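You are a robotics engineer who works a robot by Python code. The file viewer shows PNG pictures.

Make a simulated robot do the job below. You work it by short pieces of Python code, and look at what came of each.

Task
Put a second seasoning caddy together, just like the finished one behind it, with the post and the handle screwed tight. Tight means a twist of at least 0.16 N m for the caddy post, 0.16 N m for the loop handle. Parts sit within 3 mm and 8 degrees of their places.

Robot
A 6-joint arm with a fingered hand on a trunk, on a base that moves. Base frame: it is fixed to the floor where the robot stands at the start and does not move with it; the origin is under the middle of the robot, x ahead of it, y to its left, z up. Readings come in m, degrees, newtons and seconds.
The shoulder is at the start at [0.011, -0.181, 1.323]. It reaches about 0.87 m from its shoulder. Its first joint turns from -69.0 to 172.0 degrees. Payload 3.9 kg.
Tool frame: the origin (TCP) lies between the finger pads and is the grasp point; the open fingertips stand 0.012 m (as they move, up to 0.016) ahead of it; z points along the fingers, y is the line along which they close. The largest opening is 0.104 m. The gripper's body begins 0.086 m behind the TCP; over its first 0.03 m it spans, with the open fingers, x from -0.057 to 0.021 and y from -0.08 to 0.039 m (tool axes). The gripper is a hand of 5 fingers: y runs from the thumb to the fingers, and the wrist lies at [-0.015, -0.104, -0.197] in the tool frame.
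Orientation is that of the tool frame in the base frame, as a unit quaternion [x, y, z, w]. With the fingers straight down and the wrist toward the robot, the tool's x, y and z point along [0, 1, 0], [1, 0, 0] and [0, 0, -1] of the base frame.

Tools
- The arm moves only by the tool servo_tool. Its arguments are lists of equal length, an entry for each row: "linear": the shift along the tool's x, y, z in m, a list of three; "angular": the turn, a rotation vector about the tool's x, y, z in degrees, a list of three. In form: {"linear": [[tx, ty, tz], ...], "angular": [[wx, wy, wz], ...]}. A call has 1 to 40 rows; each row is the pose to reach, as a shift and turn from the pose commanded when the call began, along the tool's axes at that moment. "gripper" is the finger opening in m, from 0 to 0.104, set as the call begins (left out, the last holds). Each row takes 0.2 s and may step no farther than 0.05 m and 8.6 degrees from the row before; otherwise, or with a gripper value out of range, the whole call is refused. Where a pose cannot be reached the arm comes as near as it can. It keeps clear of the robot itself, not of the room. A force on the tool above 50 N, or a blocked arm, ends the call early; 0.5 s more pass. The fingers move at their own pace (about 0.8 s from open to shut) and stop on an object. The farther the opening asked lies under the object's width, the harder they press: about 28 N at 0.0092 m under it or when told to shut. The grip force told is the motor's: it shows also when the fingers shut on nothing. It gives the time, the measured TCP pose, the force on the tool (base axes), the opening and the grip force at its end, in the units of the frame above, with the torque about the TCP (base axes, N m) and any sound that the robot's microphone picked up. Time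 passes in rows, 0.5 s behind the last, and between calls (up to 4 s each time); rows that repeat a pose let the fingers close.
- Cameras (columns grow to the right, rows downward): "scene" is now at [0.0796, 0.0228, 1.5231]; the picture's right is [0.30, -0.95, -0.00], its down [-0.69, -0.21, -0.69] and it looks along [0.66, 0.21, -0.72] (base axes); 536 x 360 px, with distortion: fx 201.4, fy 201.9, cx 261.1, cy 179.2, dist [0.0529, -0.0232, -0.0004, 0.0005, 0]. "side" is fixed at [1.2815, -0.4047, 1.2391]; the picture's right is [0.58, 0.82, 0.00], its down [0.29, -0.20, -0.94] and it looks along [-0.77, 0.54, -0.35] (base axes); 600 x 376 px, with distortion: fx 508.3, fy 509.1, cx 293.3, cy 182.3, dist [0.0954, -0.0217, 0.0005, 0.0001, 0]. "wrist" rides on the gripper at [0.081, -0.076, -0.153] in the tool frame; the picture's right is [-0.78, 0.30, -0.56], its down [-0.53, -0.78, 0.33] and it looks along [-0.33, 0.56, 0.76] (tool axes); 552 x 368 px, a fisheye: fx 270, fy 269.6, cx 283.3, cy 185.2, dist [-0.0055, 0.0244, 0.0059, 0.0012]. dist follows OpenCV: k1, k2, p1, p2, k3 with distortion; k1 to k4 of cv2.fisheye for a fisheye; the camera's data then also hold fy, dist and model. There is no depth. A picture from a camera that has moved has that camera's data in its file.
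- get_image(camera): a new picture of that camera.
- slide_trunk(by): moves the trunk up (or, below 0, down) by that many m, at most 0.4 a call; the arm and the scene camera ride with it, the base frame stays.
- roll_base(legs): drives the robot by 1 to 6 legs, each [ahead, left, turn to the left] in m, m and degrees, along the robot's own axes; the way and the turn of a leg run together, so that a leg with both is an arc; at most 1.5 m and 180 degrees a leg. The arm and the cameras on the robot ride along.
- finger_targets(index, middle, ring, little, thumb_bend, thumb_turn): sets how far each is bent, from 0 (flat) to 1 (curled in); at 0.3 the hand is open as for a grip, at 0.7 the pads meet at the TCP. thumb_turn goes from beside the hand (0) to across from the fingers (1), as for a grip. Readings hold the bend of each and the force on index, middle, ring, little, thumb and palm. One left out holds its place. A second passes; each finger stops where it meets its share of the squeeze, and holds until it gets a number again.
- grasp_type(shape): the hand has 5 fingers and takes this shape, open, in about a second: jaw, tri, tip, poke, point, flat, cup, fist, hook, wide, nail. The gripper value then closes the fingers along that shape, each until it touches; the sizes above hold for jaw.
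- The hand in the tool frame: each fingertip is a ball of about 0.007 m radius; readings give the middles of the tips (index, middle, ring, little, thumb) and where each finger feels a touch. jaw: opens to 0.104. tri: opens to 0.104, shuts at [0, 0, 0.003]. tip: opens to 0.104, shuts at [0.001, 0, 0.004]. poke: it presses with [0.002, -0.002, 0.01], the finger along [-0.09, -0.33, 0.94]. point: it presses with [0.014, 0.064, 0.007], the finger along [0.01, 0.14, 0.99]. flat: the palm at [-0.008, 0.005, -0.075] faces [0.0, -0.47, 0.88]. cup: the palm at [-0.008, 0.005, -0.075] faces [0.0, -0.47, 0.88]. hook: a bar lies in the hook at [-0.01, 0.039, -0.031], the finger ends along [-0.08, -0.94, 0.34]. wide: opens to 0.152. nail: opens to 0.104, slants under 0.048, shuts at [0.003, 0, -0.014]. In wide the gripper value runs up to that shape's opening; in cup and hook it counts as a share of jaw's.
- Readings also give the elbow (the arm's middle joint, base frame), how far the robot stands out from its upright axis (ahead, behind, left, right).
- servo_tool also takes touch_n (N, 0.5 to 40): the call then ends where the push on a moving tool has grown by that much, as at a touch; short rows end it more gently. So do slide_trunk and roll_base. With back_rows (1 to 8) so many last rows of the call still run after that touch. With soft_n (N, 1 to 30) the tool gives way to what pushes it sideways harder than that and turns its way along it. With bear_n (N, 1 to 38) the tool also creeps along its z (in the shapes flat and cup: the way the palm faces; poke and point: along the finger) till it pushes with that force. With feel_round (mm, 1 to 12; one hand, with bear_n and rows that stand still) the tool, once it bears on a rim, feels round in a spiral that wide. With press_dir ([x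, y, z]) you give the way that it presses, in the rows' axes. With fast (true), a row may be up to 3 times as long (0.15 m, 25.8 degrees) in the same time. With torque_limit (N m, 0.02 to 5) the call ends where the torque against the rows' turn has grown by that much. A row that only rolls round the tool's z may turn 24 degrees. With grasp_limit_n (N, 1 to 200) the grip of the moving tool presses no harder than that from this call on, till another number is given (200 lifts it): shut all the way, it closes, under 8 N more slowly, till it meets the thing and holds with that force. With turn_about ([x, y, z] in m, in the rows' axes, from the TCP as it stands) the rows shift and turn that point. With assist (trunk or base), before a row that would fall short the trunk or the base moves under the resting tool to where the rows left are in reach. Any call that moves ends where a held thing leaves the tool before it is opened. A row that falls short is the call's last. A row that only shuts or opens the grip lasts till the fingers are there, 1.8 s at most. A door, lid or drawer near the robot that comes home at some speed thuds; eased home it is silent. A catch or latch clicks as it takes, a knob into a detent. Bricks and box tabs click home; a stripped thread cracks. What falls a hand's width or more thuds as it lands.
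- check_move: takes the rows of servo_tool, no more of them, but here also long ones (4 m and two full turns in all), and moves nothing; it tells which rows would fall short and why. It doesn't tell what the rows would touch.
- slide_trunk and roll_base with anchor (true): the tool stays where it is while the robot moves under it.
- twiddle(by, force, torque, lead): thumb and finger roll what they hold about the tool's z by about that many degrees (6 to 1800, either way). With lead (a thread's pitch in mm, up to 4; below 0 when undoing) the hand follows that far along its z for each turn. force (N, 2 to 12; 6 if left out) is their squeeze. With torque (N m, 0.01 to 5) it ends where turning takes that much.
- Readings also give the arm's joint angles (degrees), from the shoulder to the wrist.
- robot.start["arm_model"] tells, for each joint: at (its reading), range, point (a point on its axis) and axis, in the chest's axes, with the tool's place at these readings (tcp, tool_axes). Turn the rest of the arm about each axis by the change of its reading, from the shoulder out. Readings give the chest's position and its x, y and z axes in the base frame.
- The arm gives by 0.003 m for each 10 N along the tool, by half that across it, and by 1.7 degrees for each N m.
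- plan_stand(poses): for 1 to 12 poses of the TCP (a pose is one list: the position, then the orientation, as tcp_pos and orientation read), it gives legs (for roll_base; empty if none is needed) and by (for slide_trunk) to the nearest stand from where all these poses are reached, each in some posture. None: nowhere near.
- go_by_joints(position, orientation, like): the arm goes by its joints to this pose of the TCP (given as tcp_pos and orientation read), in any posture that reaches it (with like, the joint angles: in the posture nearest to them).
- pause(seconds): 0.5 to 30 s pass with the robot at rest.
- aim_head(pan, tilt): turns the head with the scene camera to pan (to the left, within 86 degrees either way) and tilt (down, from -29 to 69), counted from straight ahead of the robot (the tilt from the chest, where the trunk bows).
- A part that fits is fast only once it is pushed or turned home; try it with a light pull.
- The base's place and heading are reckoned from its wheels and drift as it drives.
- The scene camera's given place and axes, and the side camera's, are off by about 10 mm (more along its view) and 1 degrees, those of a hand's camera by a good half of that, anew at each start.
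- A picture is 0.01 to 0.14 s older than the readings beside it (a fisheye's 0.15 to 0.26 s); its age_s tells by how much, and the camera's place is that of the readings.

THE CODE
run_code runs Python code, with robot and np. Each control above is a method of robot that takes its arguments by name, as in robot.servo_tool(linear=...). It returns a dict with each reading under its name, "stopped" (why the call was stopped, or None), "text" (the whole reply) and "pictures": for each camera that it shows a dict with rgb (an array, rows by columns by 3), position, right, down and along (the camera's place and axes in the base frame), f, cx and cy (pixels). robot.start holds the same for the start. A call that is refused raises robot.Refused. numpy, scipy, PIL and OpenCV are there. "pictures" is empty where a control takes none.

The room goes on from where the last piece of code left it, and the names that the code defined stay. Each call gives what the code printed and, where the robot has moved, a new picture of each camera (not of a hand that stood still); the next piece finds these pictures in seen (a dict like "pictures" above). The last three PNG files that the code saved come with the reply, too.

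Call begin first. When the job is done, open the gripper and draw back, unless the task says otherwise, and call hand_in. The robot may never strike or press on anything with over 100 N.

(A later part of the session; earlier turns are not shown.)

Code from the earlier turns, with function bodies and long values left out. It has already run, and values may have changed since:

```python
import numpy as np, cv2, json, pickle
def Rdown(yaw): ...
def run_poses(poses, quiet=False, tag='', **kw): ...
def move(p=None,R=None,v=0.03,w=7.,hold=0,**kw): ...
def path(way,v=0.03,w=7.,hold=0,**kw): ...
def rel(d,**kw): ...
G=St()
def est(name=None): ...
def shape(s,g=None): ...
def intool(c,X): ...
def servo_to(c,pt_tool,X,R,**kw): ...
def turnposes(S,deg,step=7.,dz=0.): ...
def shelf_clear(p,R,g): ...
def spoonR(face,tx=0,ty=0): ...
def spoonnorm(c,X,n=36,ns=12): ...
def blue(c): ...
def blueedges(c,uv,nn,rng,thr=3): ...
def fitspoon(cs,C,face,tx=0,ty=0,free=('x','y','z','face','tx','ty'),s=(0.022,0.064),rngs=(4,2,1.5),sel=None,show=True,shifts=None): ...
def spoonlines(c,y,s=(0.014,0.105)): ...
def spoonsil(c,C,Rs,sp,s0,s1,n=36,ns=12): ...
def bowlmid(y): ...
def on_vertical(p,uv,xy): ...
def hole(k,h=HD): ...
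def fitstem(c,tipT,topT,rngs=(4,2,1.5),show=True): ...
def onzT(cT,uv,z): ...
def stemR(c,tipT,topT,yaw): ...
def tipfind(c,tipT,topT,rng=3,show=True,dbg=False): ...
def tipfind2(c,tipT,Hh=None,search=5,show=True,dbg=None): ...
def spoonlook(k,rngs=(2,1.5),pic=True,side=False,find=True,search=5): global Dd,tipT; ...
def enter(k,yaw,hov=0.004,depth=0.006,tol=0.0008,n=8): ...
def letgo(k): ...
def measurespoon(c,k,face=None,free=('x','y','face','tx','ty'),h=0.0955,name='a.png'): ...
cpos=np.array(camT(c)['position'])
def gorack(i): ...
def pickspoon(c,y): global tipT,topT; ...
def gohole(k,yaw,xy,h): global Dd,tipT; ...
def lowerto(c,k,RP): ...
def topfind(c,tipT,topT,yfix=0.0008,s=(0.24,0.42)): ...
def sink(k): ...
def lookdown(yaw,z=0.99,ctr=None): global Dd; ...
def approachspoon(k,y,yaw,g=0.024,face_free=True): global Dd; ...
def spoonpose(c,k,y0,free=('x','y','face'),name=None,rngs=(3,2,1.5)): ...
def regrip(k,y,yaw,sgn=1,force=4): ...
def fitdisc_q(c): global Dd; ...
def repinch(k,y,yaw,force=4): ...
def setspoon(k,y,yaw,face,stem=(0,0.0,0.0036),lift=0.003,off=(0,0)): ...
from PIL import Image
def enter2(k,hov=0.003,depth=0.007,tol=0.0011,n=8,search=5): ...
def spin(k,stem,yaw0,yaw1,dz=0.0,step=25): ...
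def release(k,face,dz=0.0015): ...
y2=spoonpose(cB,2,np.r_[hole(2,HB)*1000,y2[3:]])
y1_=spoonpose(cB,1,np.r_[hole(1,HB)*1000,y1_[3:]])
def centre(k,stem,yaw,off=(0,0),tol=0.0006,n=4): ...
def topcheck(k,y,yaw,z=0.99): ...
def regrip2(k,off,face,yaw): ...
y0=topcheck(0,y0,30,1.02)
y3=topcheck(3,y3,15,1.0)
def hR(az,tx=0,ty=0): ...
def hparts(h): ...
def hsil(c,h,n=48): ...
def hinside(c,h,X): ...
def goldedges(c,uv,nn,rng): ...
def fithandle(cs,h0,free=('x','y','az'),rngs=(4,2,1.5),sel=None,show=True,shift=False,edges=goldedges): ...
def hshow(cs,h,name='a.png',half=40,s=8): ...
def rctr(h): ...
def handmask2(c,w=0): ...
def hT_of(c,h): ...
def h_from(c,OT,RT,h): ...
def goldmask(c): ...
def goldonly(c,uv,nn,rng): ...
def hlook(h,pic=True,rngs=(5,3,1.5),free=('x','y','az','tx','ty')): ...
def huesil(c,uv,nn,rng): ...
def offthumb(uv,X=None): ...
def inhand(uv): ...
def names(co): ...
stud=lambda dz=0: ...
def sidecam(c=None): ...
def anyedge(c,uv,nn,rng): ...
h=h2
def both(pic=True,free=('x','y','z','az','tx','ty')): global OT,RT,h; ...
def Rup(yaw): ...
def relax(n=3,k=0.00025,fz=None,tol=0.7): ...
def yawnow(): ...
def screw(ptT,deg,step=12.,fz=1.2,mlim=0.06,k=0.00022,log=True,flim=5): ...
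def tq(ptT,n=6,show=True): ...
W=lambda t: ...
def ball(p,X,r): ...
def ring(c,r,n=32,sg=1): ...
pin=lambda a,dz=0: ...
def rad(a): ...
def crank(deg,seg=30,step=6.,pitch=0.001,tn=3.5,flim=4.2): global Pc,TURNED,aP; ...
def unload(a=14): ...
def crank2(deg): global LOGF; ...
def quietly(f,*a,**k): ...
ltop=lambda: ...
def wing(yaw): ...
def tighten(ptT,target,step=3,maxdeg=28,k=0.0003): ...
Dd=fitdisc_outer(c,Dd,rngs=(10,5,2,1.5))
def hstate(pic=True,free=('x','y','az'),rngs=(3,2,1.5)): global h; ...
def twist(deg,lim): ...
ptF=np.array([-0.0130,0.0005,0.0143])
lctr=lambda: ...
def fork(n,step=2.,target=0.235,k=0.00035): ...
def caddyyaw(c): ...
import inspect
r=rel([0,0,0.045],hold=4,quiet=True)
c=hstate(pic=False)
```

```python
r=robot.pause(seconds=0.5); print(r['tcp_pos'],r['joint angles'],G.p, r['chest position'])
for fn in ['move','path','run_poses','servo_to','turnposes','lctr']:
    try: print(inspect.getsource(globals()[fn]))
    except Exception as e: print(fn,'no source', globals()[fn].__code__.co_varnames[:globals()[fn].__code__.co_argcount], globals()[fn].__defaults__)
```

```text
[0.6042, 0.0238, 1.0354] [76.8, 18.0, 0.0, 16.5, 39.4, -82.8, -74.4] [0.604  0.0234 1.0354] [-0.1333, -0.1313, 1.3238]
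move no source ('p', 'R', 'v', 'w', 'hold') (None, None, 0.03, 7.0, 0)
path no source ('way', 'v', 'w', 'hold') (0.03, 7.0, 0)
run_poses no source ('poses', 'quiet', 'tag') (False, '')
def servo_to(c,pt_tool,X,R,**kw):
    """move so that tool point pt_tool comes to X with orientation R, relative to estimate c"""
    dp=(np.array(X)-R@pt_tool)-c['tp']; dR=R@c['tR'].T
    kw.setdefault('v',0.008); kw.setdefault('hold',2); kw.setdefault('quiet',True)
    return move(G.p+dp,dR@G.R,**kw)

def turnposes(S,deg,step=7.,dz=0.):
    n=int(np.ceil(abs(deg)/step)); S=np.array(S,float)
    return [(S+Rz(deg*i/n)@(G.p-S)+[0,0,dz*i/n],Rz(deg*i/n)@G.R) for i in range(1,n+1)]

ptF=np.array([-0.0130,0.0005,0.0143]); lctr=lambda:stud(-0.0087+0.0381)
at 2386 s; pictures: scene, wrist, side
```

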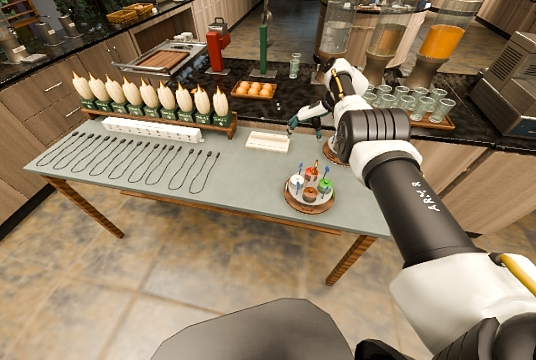

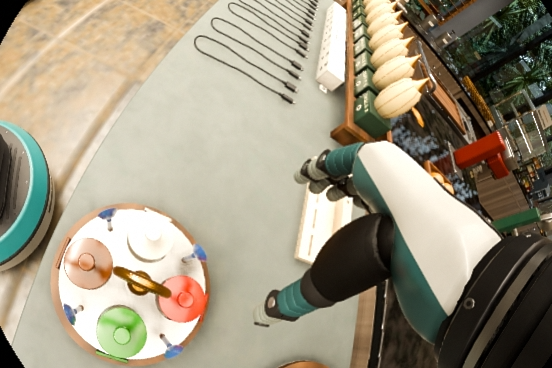

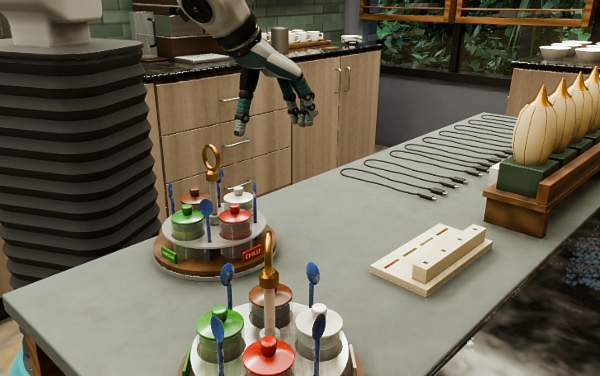

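```python
R=Rdown(94)
path([(np.array([0.521,-0.0529,1.035]),R)],v=0.015,hold=4,quiet=True)
r=robot.finger_targets(index=0.42,middle=0.42,little=0.42,ring=0.6,thumb_bend=0.62,thumb_turn=1.0); G.last=r
r=move(hold=2,quiet=True)
print(r['tcp_pos'],G.p,r['fingertips'])
c=hstate()
print('loop centre in tool',intool(c,lctr()))
```

```text
[0.5201, -0.0524, 1.0347] [ 0.521  -0.0529  1.035 ] [[0.0062, 0.0445, 0.0041], [-0.0112, 0.0439, 0.0034], [-0.0281, 0.0206, 0.0001], [-0.0415, 0.0432, -0.0113], [0.0003, -0.0174, 0.0027]]
t2391.1 hub - stud [ 0.2  0.4 -8.7] az 8.2
loop centre in tool [-0.0124  0.0007  0.0607]
at 2391 s; pictures: scene, wrist, side, a.png
```

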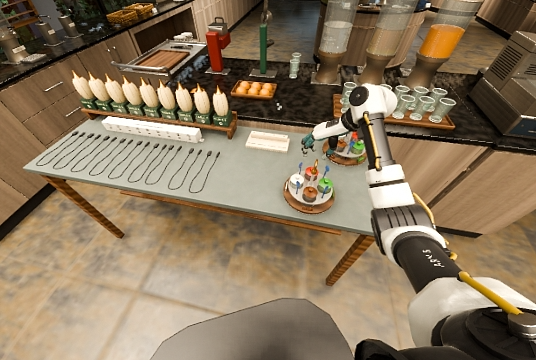

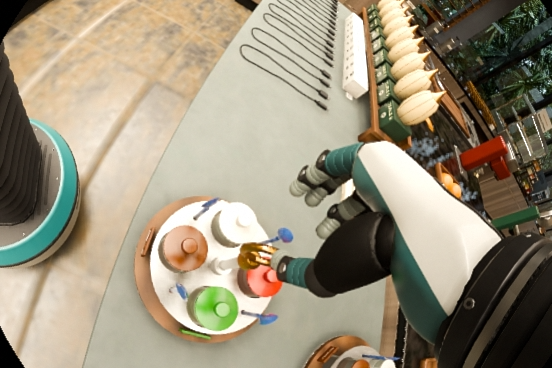

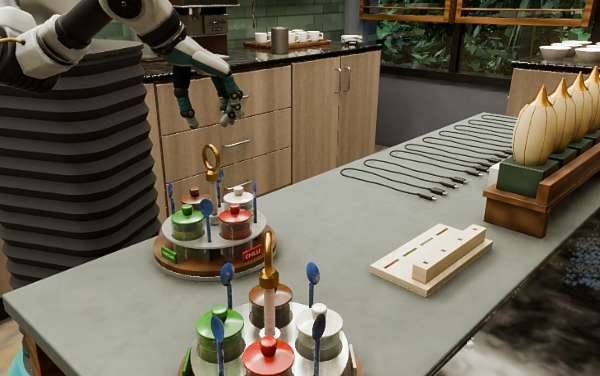

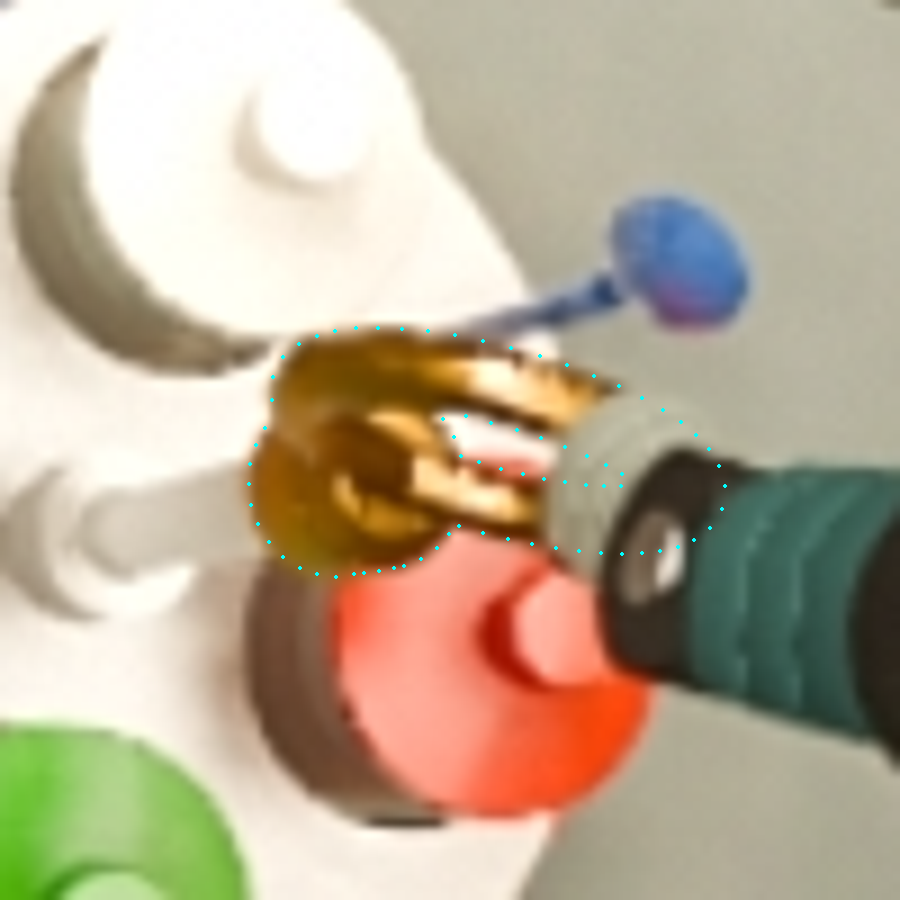

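```python
r=servo_to(c,ptF,lctr(),Rdown(96),touch_n=3); print(r['stopped'],G.p,yawnow())
r=robot.finger_targets(ring=0.66,thumb_bend=0.67); G.last=r
r=move(hold=2,quiet=True); print(r['fingertips'],r['finger forces'],r['mean force'])
tq(ptF,10)
c=hstate(); print(intool(c,lctr()))
```

```text
None [ 0.5208 -0.0531  0.9886] 95.69193383244868
[[0.0062, 0.0445, 0.0041], [-0.0112, 0.0439, 0.0034], [-0.0263, 0.0132, 0.0012], [-0.0431, 0.0446, -0.0131], [0.0013, -0.0118, 0.0023]] [0.0, 0.1, 0.0, 0.1, 0.1, 0.0] [-0.31, 0.08, 0.17]
F [-0.11 -0.08  0.01] M [-0.001  0.01  -0.004] Mz each [ 0.021 -0.009  0.011 -0.019 -0.059 -0.009  0.001  0.031  0.021 -0.029] [0.0, 0.1, 0.1, 0.1, 0.0, 0.1] 
t2400.2 hub - stud [ 0.1  0.2 -8.7] az 8.2
[-0.0134  0.001   0.0142]
at 2400 s; pictures: scene, wrist, side, a.png
```

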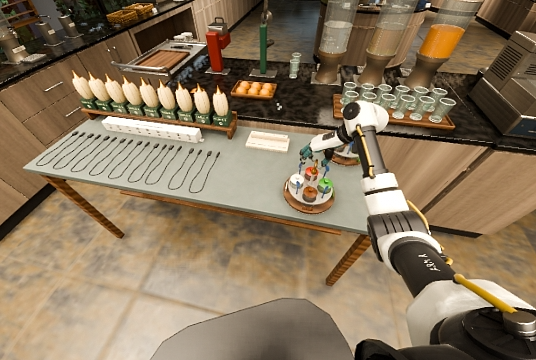

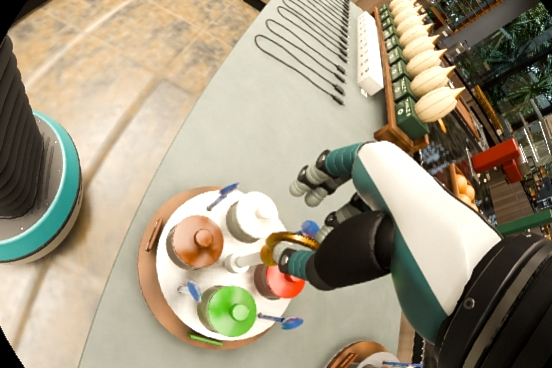

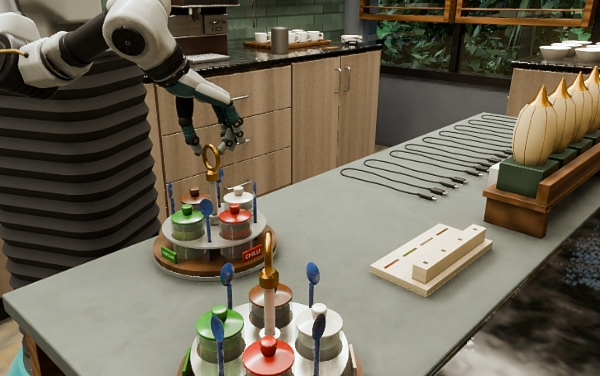

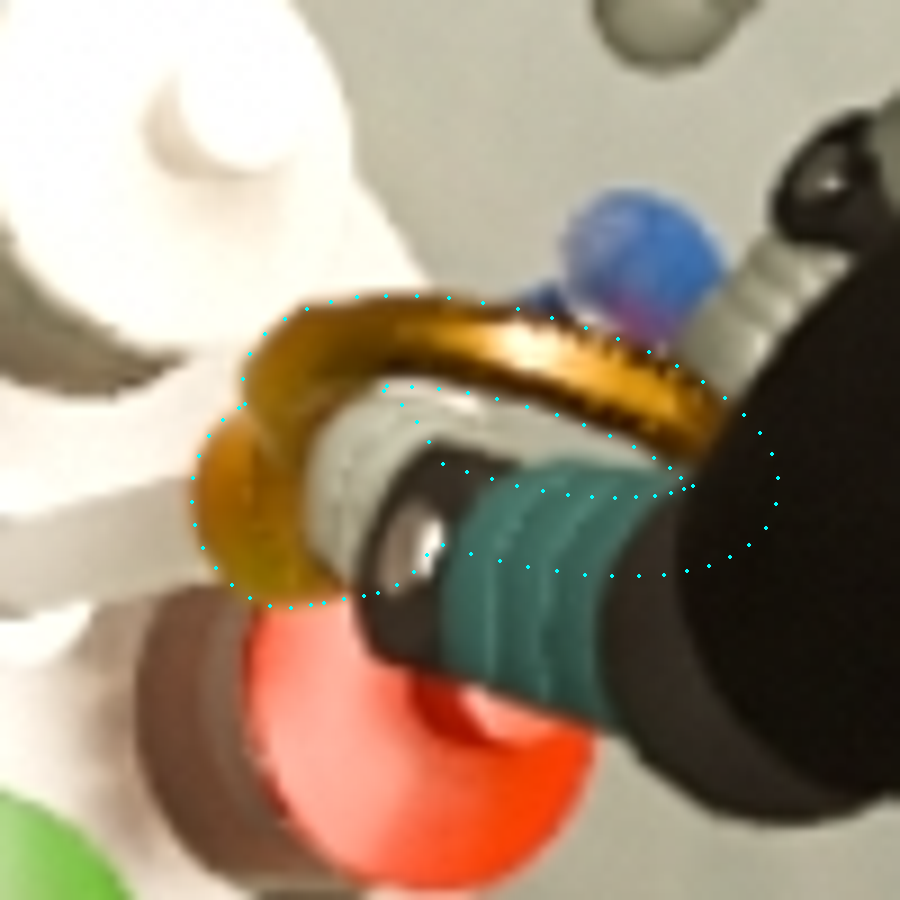

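```python
ok=fork(9,step=2.,target=0.15)
print(ok)
```

```text
yaw 93.7 loop 8.1 Mz -0.006 [ 0.46  0.18 -0.5 ] 0.0 0.0 [[-26.1, 13.1, 1.0], [1.3, -11.8, 2.3]] []
yaw 91.7 loop 8.4 Mz 0.024 [-0.08  0.11 -0.01] 0.2 0.0 [[-27.1, 14.3, -0.1], [1.3, -11.8, 2.3]] []
yaw 89.7 loop 5.9 Mz 0.107 [ 1.88 -2.48 -0.03] 2.5 4.7 [[-27.1, 14.1, -0.5], [1.0, -8.9, 1.1]] [[-27.9, 8.5, -1.4], [1.0, -3.1, 2.4]]
yaw 87.7 loop 9.2 Mz 0.138 [-0.44 -1.97 -0.43] 3.3 5.1 [[-27.1, 14.1, -0.5], [1.0, -8.9, 1.1]] [[-26.7, 8.5, 0.1], [2.6, -4.2, 2.2]]
yaw 85.7 loop 7.9 Mz 0.158 [ 0.77 -0.68  0.03] 4.4 4.9 [[-26.9, 15.4, -0.4], [1.0, -8.9, 1.1]] [[-27.6, 9.7, -0.1], [1.2, -3.9, 1.6]]
True
at 2418 s; pictures: scene, wrist, side
```

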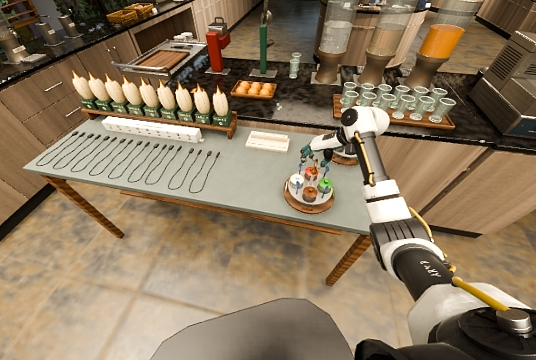

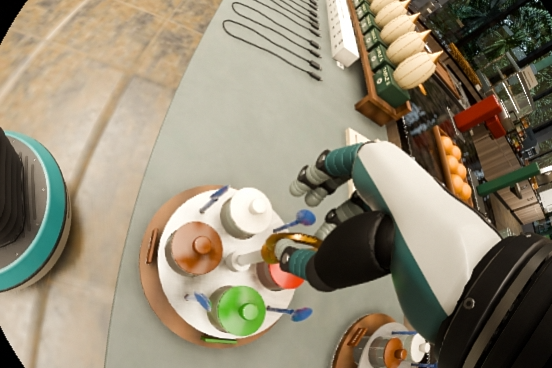

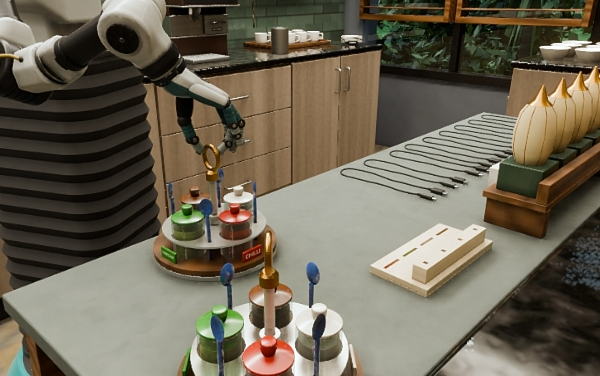

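```python
ok=fork(3,step=1.5,target=0.2)
print(ok); tq(ptF,8)
```

```text
yaw 84.2 loop 7.8 Mz 0.147 [-0.91  2.56  0.01] 5.5 3.1 [[-27.2, 12.8, 0.6], [0.4, -11.8, 2.6]] [[-27.6, 9.0, 1.9], [0.9, -6.6, 4.1]]
yaw 82.7 loop 8.3 Mz 0.167 [-0.97  2.3  -0.31] 5.5 3.4 [[-28.5, 14.4, 0.3], [0.4, -11.8, 2.6]] [[-27.7, 8.4, 2.2], [1.6, -6.9, 3.5]]
yaw 81.2 loop 8.3 Mz 0.172 [ 0.51  1.79 -0.04] 5.5 3.9 [[-28.5, 14.4, 0.3], [-0.9, -13.0, 2.7]] [[-29.7, 9.1, 1.9], [0.1, -6.7, 3.9]]
False
F [ 0.57  1.86 -0.06] M [-0.028  0.011  0.152] Mz each [0.185 0.175 0.125 0.125 0.125 0.155 0.175 0.145] [0.1, 0.0, 5.6, 0.0, 3.8, 0.0]
at 2433 s; pictures: scene, wrist, side
```

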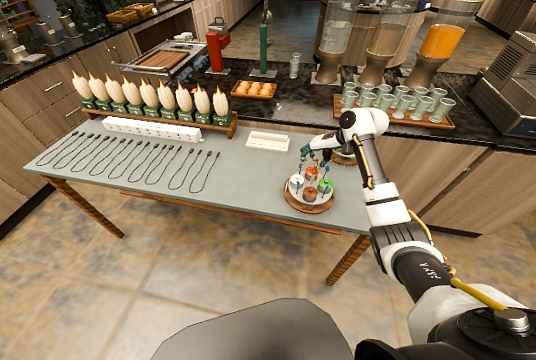

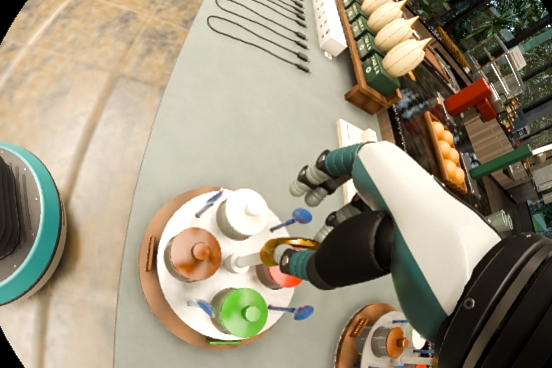

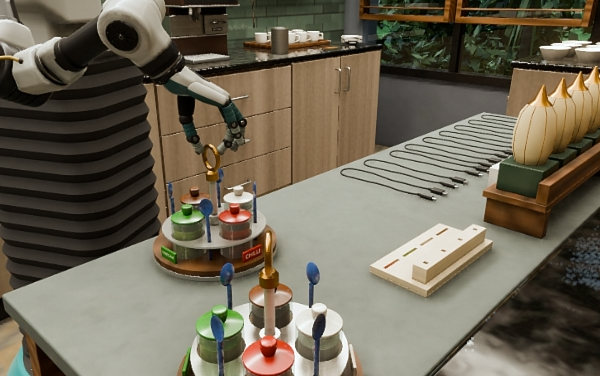

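```python
ok=fork(3,step=1.5,target=0.2)
print(ok); tq(ptF,6)
```

```text
yaw 79.7 loop 8.1 Mz 0.148 [-0.56 -0.58  2.09] 6.1 6.3 [[-27.9, 14.7, 0.9], [-1.5, -11.9, 3.4]] [[-28.1, 9.5, 1.2], [0.4, -7.2, 4.7]]
yaw 78.2 loop 7.5 Mz 0.205 [ 0.07 -0.19  1.89] 6.7 6.8 [[-27.9, 14.7, 0.9], [-0.9, -12.8, 3.6]] [[-28.2, 10.0, 2.1], [0.4, -6.4, 3.9]]
True
F [-0.35  0.18  2.46] M [-0.014 -0.017  0.212] Mz each [0.198 0.198 0.208 0.218 0.228 0.218] [0.1, 0.1, 6.6, 0.0, 6.7, 0.0]
at 2444 s; pictures: scene, wrist, side
```

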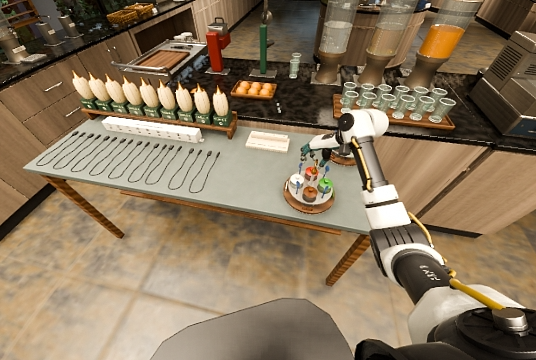

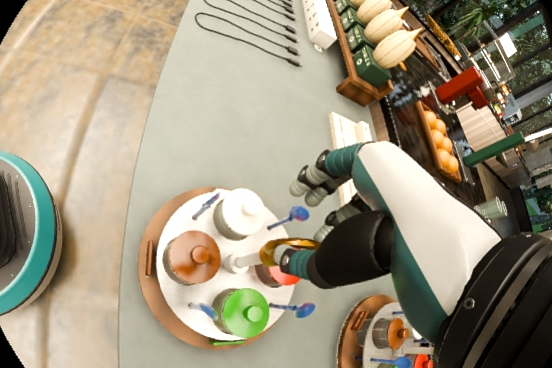

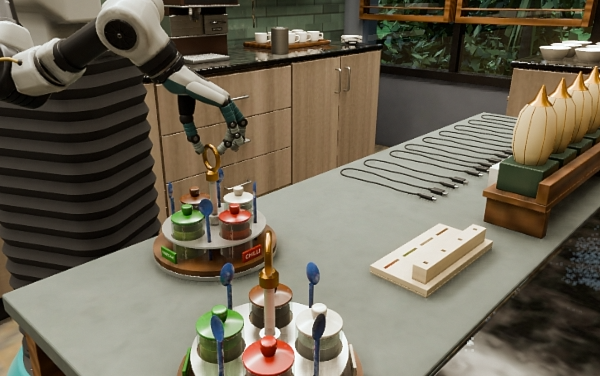

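```python
ok=fork(1,step=1.5,target=0.22)
m=tq(ptF,8)
c=hstate()
```

```text
yaw 76.7 loop 6.7 Mz 0.218 [-0.8   0.65  2.6 ] 7.4 6.7 [[-28.7, 15.6, 1.2], [-0.9, -12.8, 3.6]] [[-27.9, 10.4, 2.5], [0.2, -6.0, 3.9]]
F [-0.47  0.87  2.2 ] M [-0.015 -0.011  0.23 ] Mz each [0.22 0.22 0.23 0.24 0.27 0.23 0.23 0.2 ] [0.0, 0.0, 7.4, 0.0, 6.5, 0.1] 
t2451.6 hub - stud [ 0.1  0.1 -8.7] az 6.8
at 2452 s; pictures: scene, wrist, side, a.png
```

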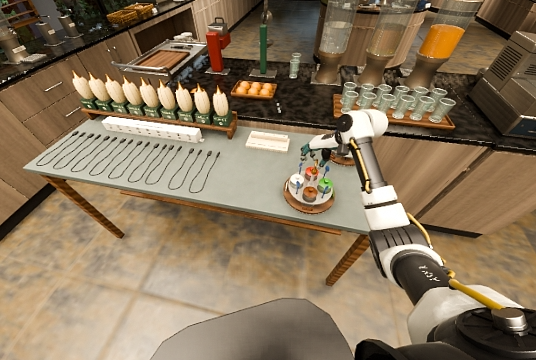

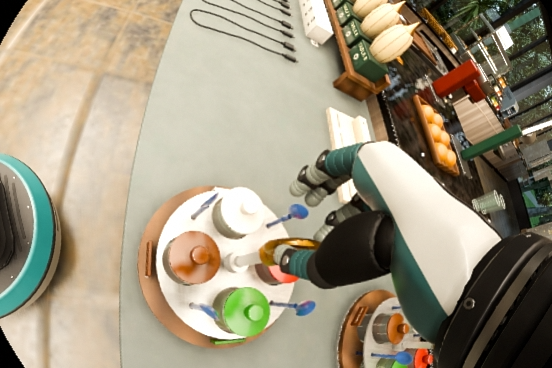

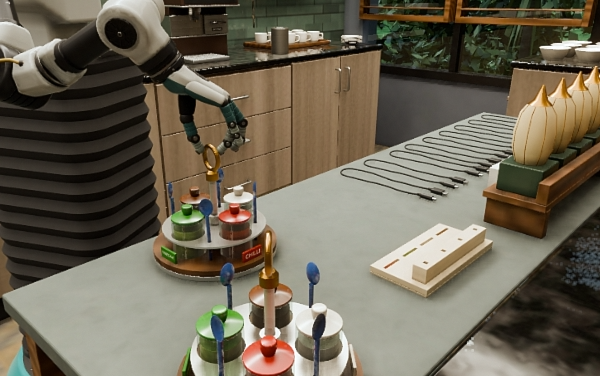

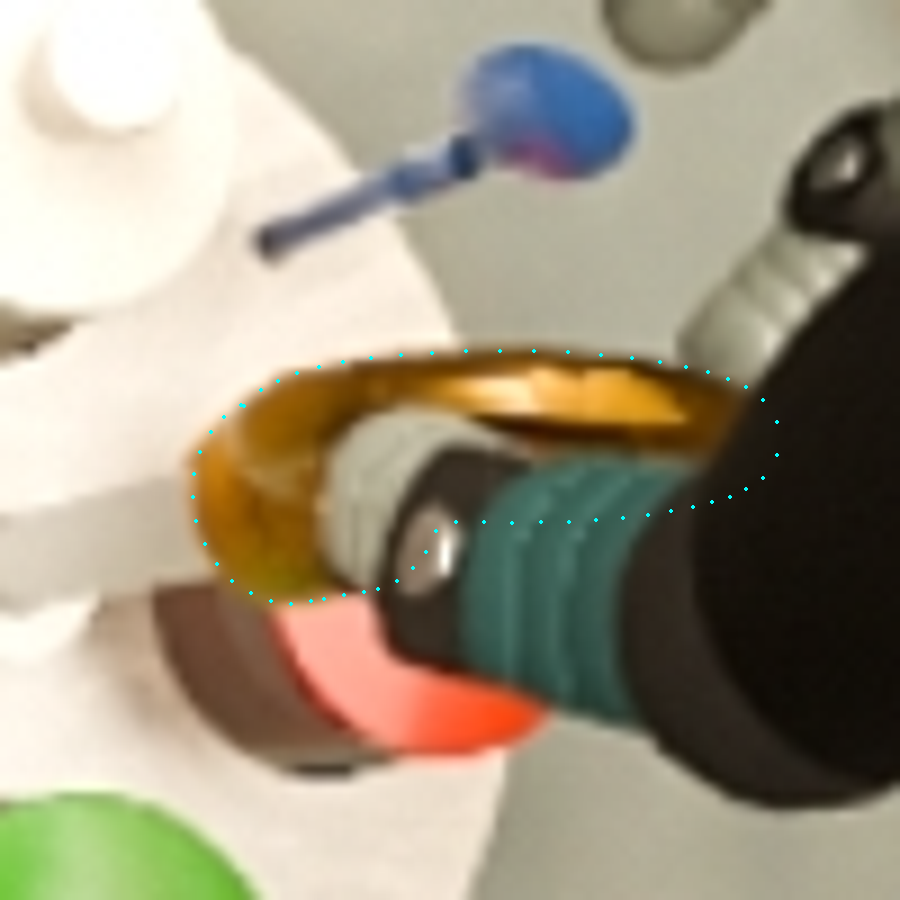

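```python
S=G.p+G.R@ptF
P=turnposes(S,15,1.5)
r=run_poses(P+[P[-1]]*2,quiet=True); print(yawnow(),r['mean force'],r['finger forces'],r.get('sound'))
r=robot.finger_targets(ring=0.56,thumb_bend=0.58); G.last=r
print(r['finger forces'],r['fingertips'])
r=move(hold=2,quiet=True); print(r['mean force'],r['finger forces'])
if max(r['finger forces'])<0.5:
    r=rel([0,0,0.05],hold=4,quiet=True); print(G.p, G.last['finger forces'])
    c=hstate()
```

```text
!! err 0.0023 0.3
91.94785135098074 [0.22, -0.52, 0.96] [0.0, 0.0, 0.1, 0.0, 0.0, 0.1] None
[0.1, 0.0, 0.0, 0.0, 0.0, 0.0] [[0.0062, 0.0445, 0.0041], [-0.0112, 0.0439, 0.0034], [-0.0282, 0.0253, -0.0007], [-0.0431, 0.0446, -0.0131], [-0.0002, -0.0247, 0.0028]]
[0.24, 0.1, 0.1] [0.0, 0.0, 0.0, 0.0, 0.0, 0.0]
[ 0.519  -0.0514  1.0401] [0.0, 0.0, 0.0, 0.1, 0.1, 0.1]
t2457.3 hub - stud [ 0.5  0.6 -8.7] az 6.6
at 2457 s; pictures: scene, wrist, side, a.png
```

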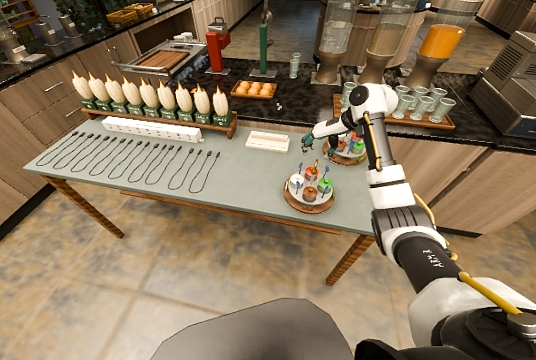

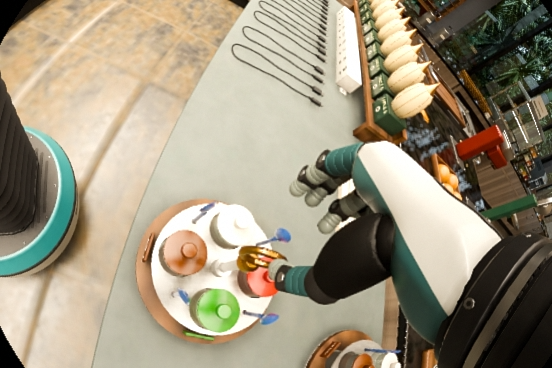

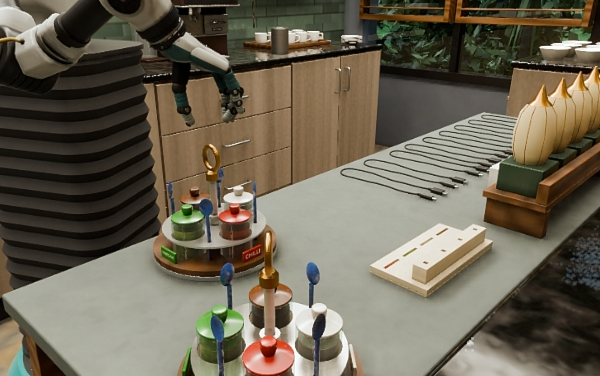

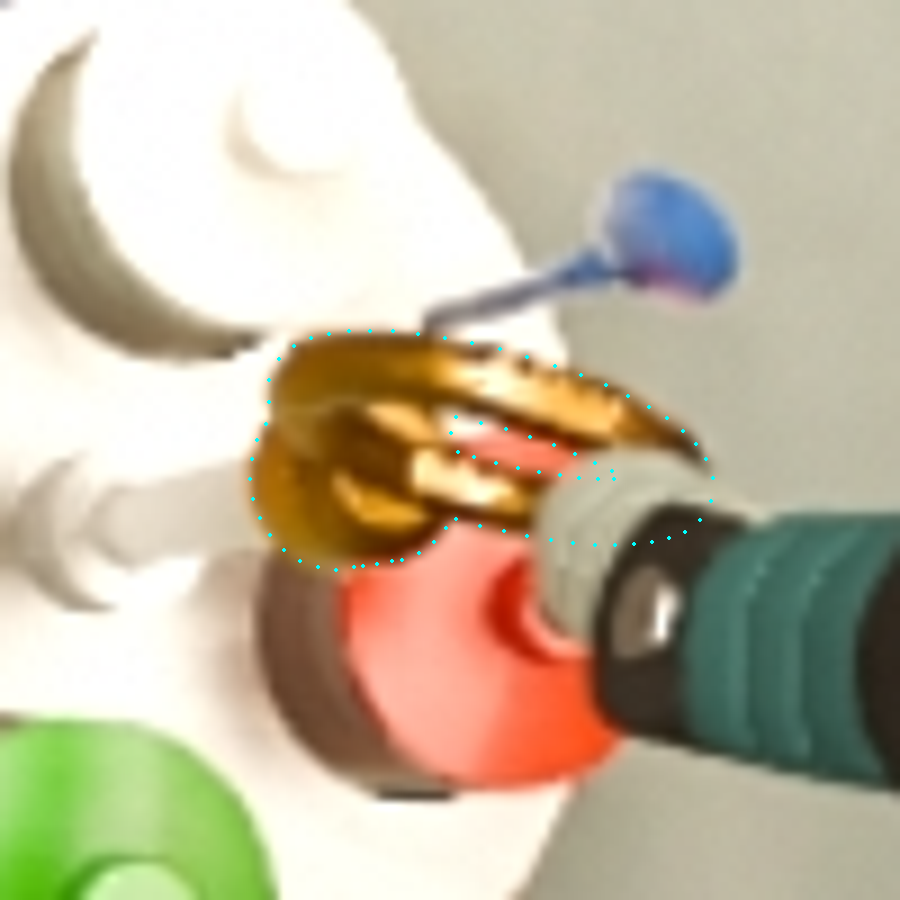

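```python
shape('jaw',0.1)
c=lookdown(55,z=1.03)
c=hstate(pic=False)
print(y0,y1_,y2,y3)
```

```text
(np.float64(0.1), np.float64(19.0), array([ 56.,  23.,   0.,  51.,  33., -77., -31.]))
disc [ 0.5326 -0.0497  0.8531 11.6     0.0561  0.0275  0.0901] n 58 med 0.20 inl 48
t2462.3 hub - stud [ 0.   0.  -8.7] az 6.1
[573.4373  18.8826 915.1     61.1567  -1.868    1.0528  10.8      4.      14.7      3.       2.2   ] [480.1726  -4.783  915.1    142.9055   0.       0.      10.8      4.      14.7      3.       2.2   ] [ 500.2774 -102.7257  915.1     233.8514    0.        0.       10.8       4.       14.7       3.        2.2   ] [595.0371 -80.256  915.1    328.1117   0.3532  -0.0912  10.8      4.      14.7      3.       2.2   ]
at 2462 s; pictures: scene, wrist, side, a.png
```

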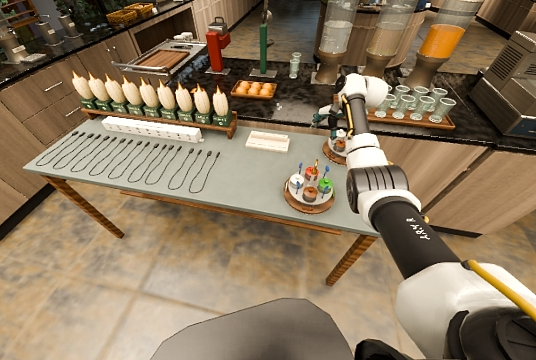

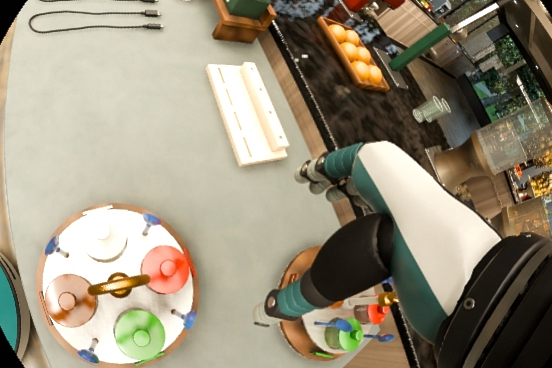

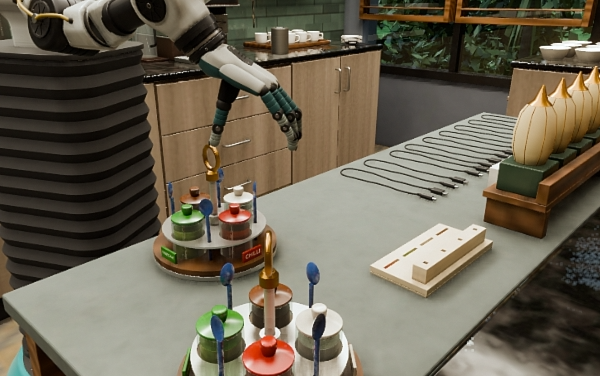

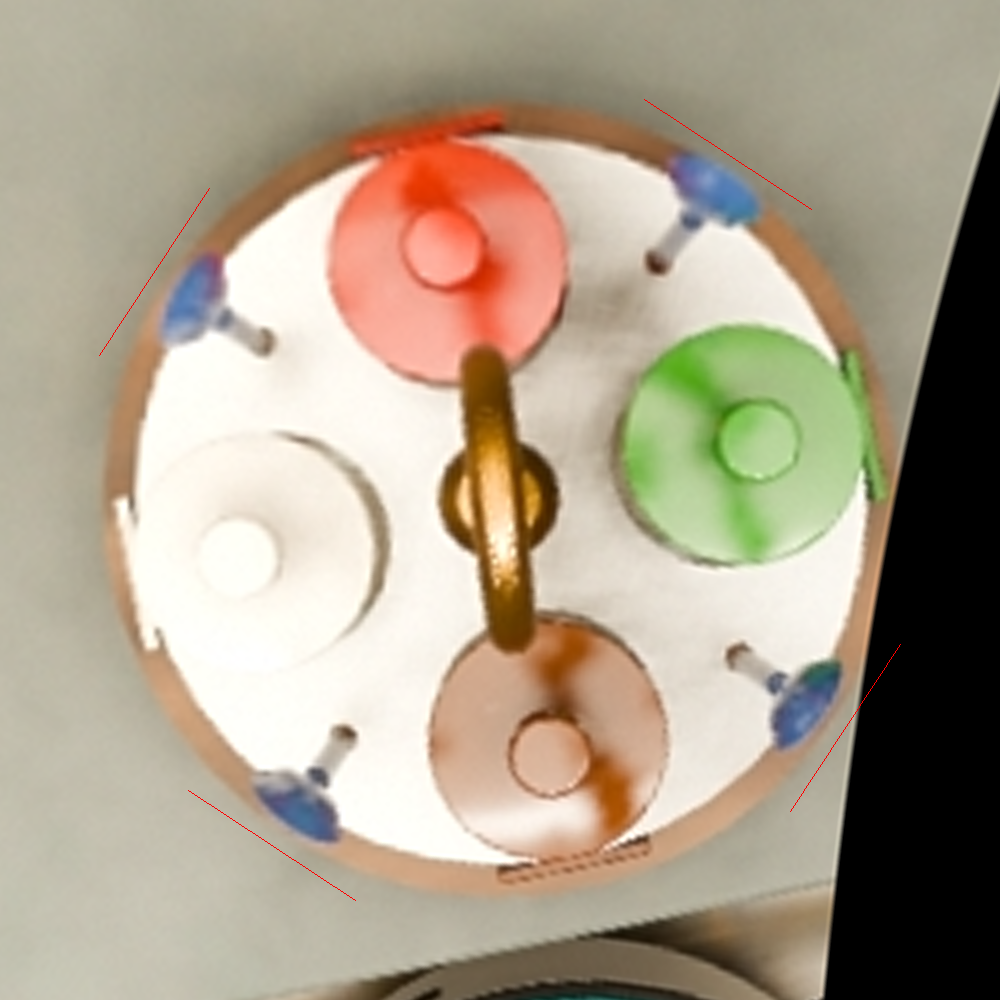

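```python
fitdisc_q(c)
ys=[y0,y1_,y2,y3]; ims=[]
for k in range(4):
    y=np.array(ys[k],float); y[:2]=hole(k)[:2]*1000; y[3]=Dd[3]+45+90*k
    y=spoonpose(c,k,y,name='s%d.png'%k,rngs=(4,3,2,1.5))
    ims.append(Image.open('s%d.png'%k).resize((550,440)))
I=Image.new('RGB',(1100,880))
for k in range(4): I.paste(ims[k],(550*(k%2),440*(k//2)))
I.save('a.png')
import os
for k in range(4): os.remove('s%d.png'%k)
```

```text
spoon 0 offset mm [-0.7  0.4] face 62.9 err 6.3
  spoon 1 offset mm [0.5 0.6] face 139.5 err -7.1
  spoon 2 offset mm [ 0.2 -0.3] face 238.6 err 2.0
  spoon 3 offset mm [ 1.1 -2.5] face 325.8 err -0.8
at 2462 s; pictures: a.png
```

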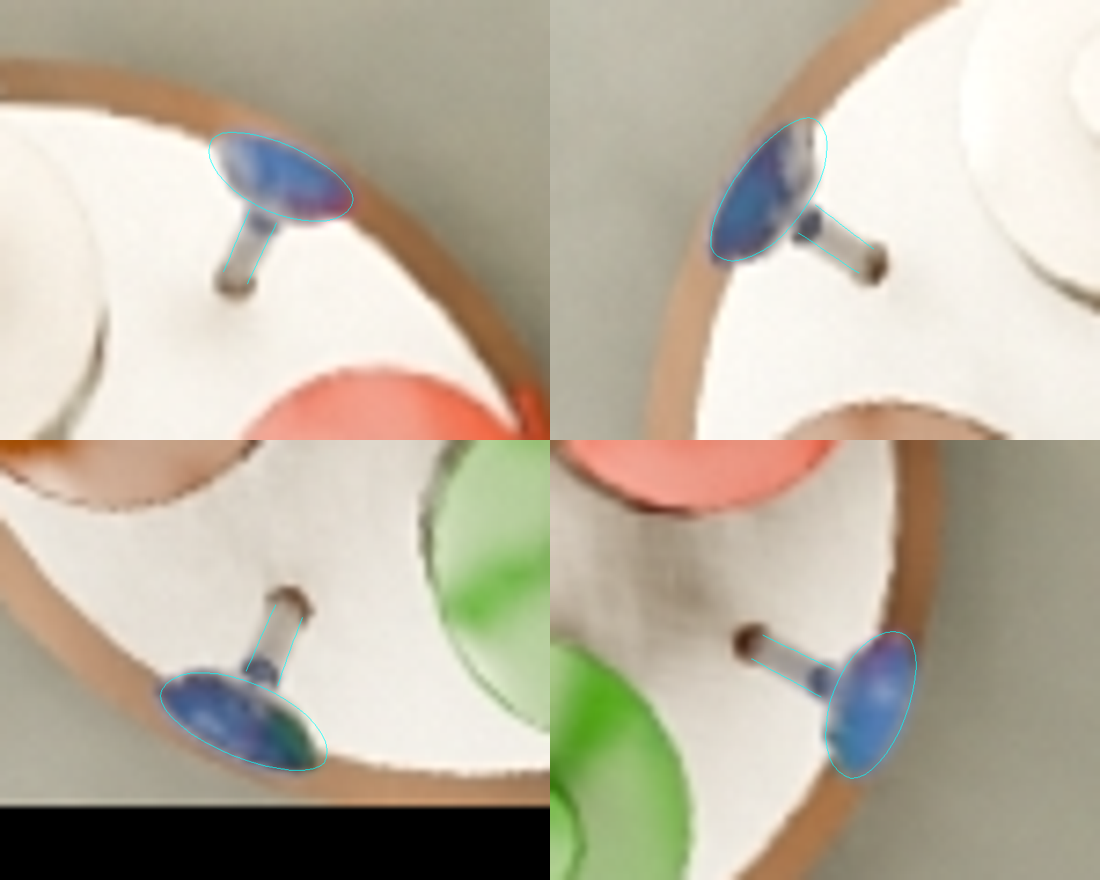

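```python
def above(k,yaw,z=0.99,n=3):
    R=Rdown(yaw); p=np.r_[hole(k)[:2],0]-R@cpos; p[2]=z
    tips=[p+R@np.array(t) for t in [(0,-0.068,0),(0.024,0.074,0),(-0.058,0.074,0),(-0.058,0,0),(0.024,0,0)]]
    d=min(np.hypot(*(t[:2]-Dd[:2])) for t in tips); print('clear of axis %.3f'%d); assert d>0.06
    if G.p[2]<1.035: path([(np.r_[G.p[:2],1.04],G.R)],v=0.015,hold=1,quiet=True)
    c=lookdown(yaw,z,ctr=hole(k)); fitdisc_q(c)
    y=np.array(ys[k],float); y[:2]=hole(k)[:2]*1000; y[3]=Dd[3]+45+90*k
    for i in range(n):
        if i: c=est()
        y=spoonpose(c,k,y,name='s.png',rngs=(4,3,2,1.5))
    im=Image.open('s.png').copy(); os.remove('s.png'); return c,y,im
c0,ya,i0=above(0,65)
c3,yd,i3=above(3,45)
I=Image.new('RGB',(1650,660)); I.paste(i0,(0,0)); I.paste(i3,(825,0)); I.save('a.png')
```

```text
clear of axis 0.129
(np.float64(48.3), np.float64(7.0), array([ 76.,  16.,   0.,   9.,  31., -59., -52.]))
!! err 0.0678 5.7
disc [ 0.5323 -0.0502  0.8531 11.6     0.0561  0.0275  0.0901] n 48 med 0.27 inl 43
  spoon 0 offset mm [-1.6  0.5] face 63.7 err 7.1
  spoon 0 offset mm [-1.1  0.3] face 63.3 err 6.7
  spoon 0 offset mm [-1.5  0.4] face 63.3 err 6.7
clear of axis 0.161
(np.float64(19.1), np.float64(3.0), array([ 76.,  26.,   0.,   5.,  30., -53., -43.]))
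!! err 0.0512 1.3
disc [ 0.5335 -0.0489  0.8531 11.6     0.0561  0.0275  0.0901] n 60 med 0.11 inl 56
  spoon 3 offset mm [ 0.4 -1.8] face 326.6 err 0.0
  spoon 3 offset mm [ 0.6 -1.4] face 326.4 err -0.2
  spoon 3 offset mm [ 0.6 -1.5] face 326.2 err -0.4
at 2467 s; pictures: scene, wrist, side, a.png
```

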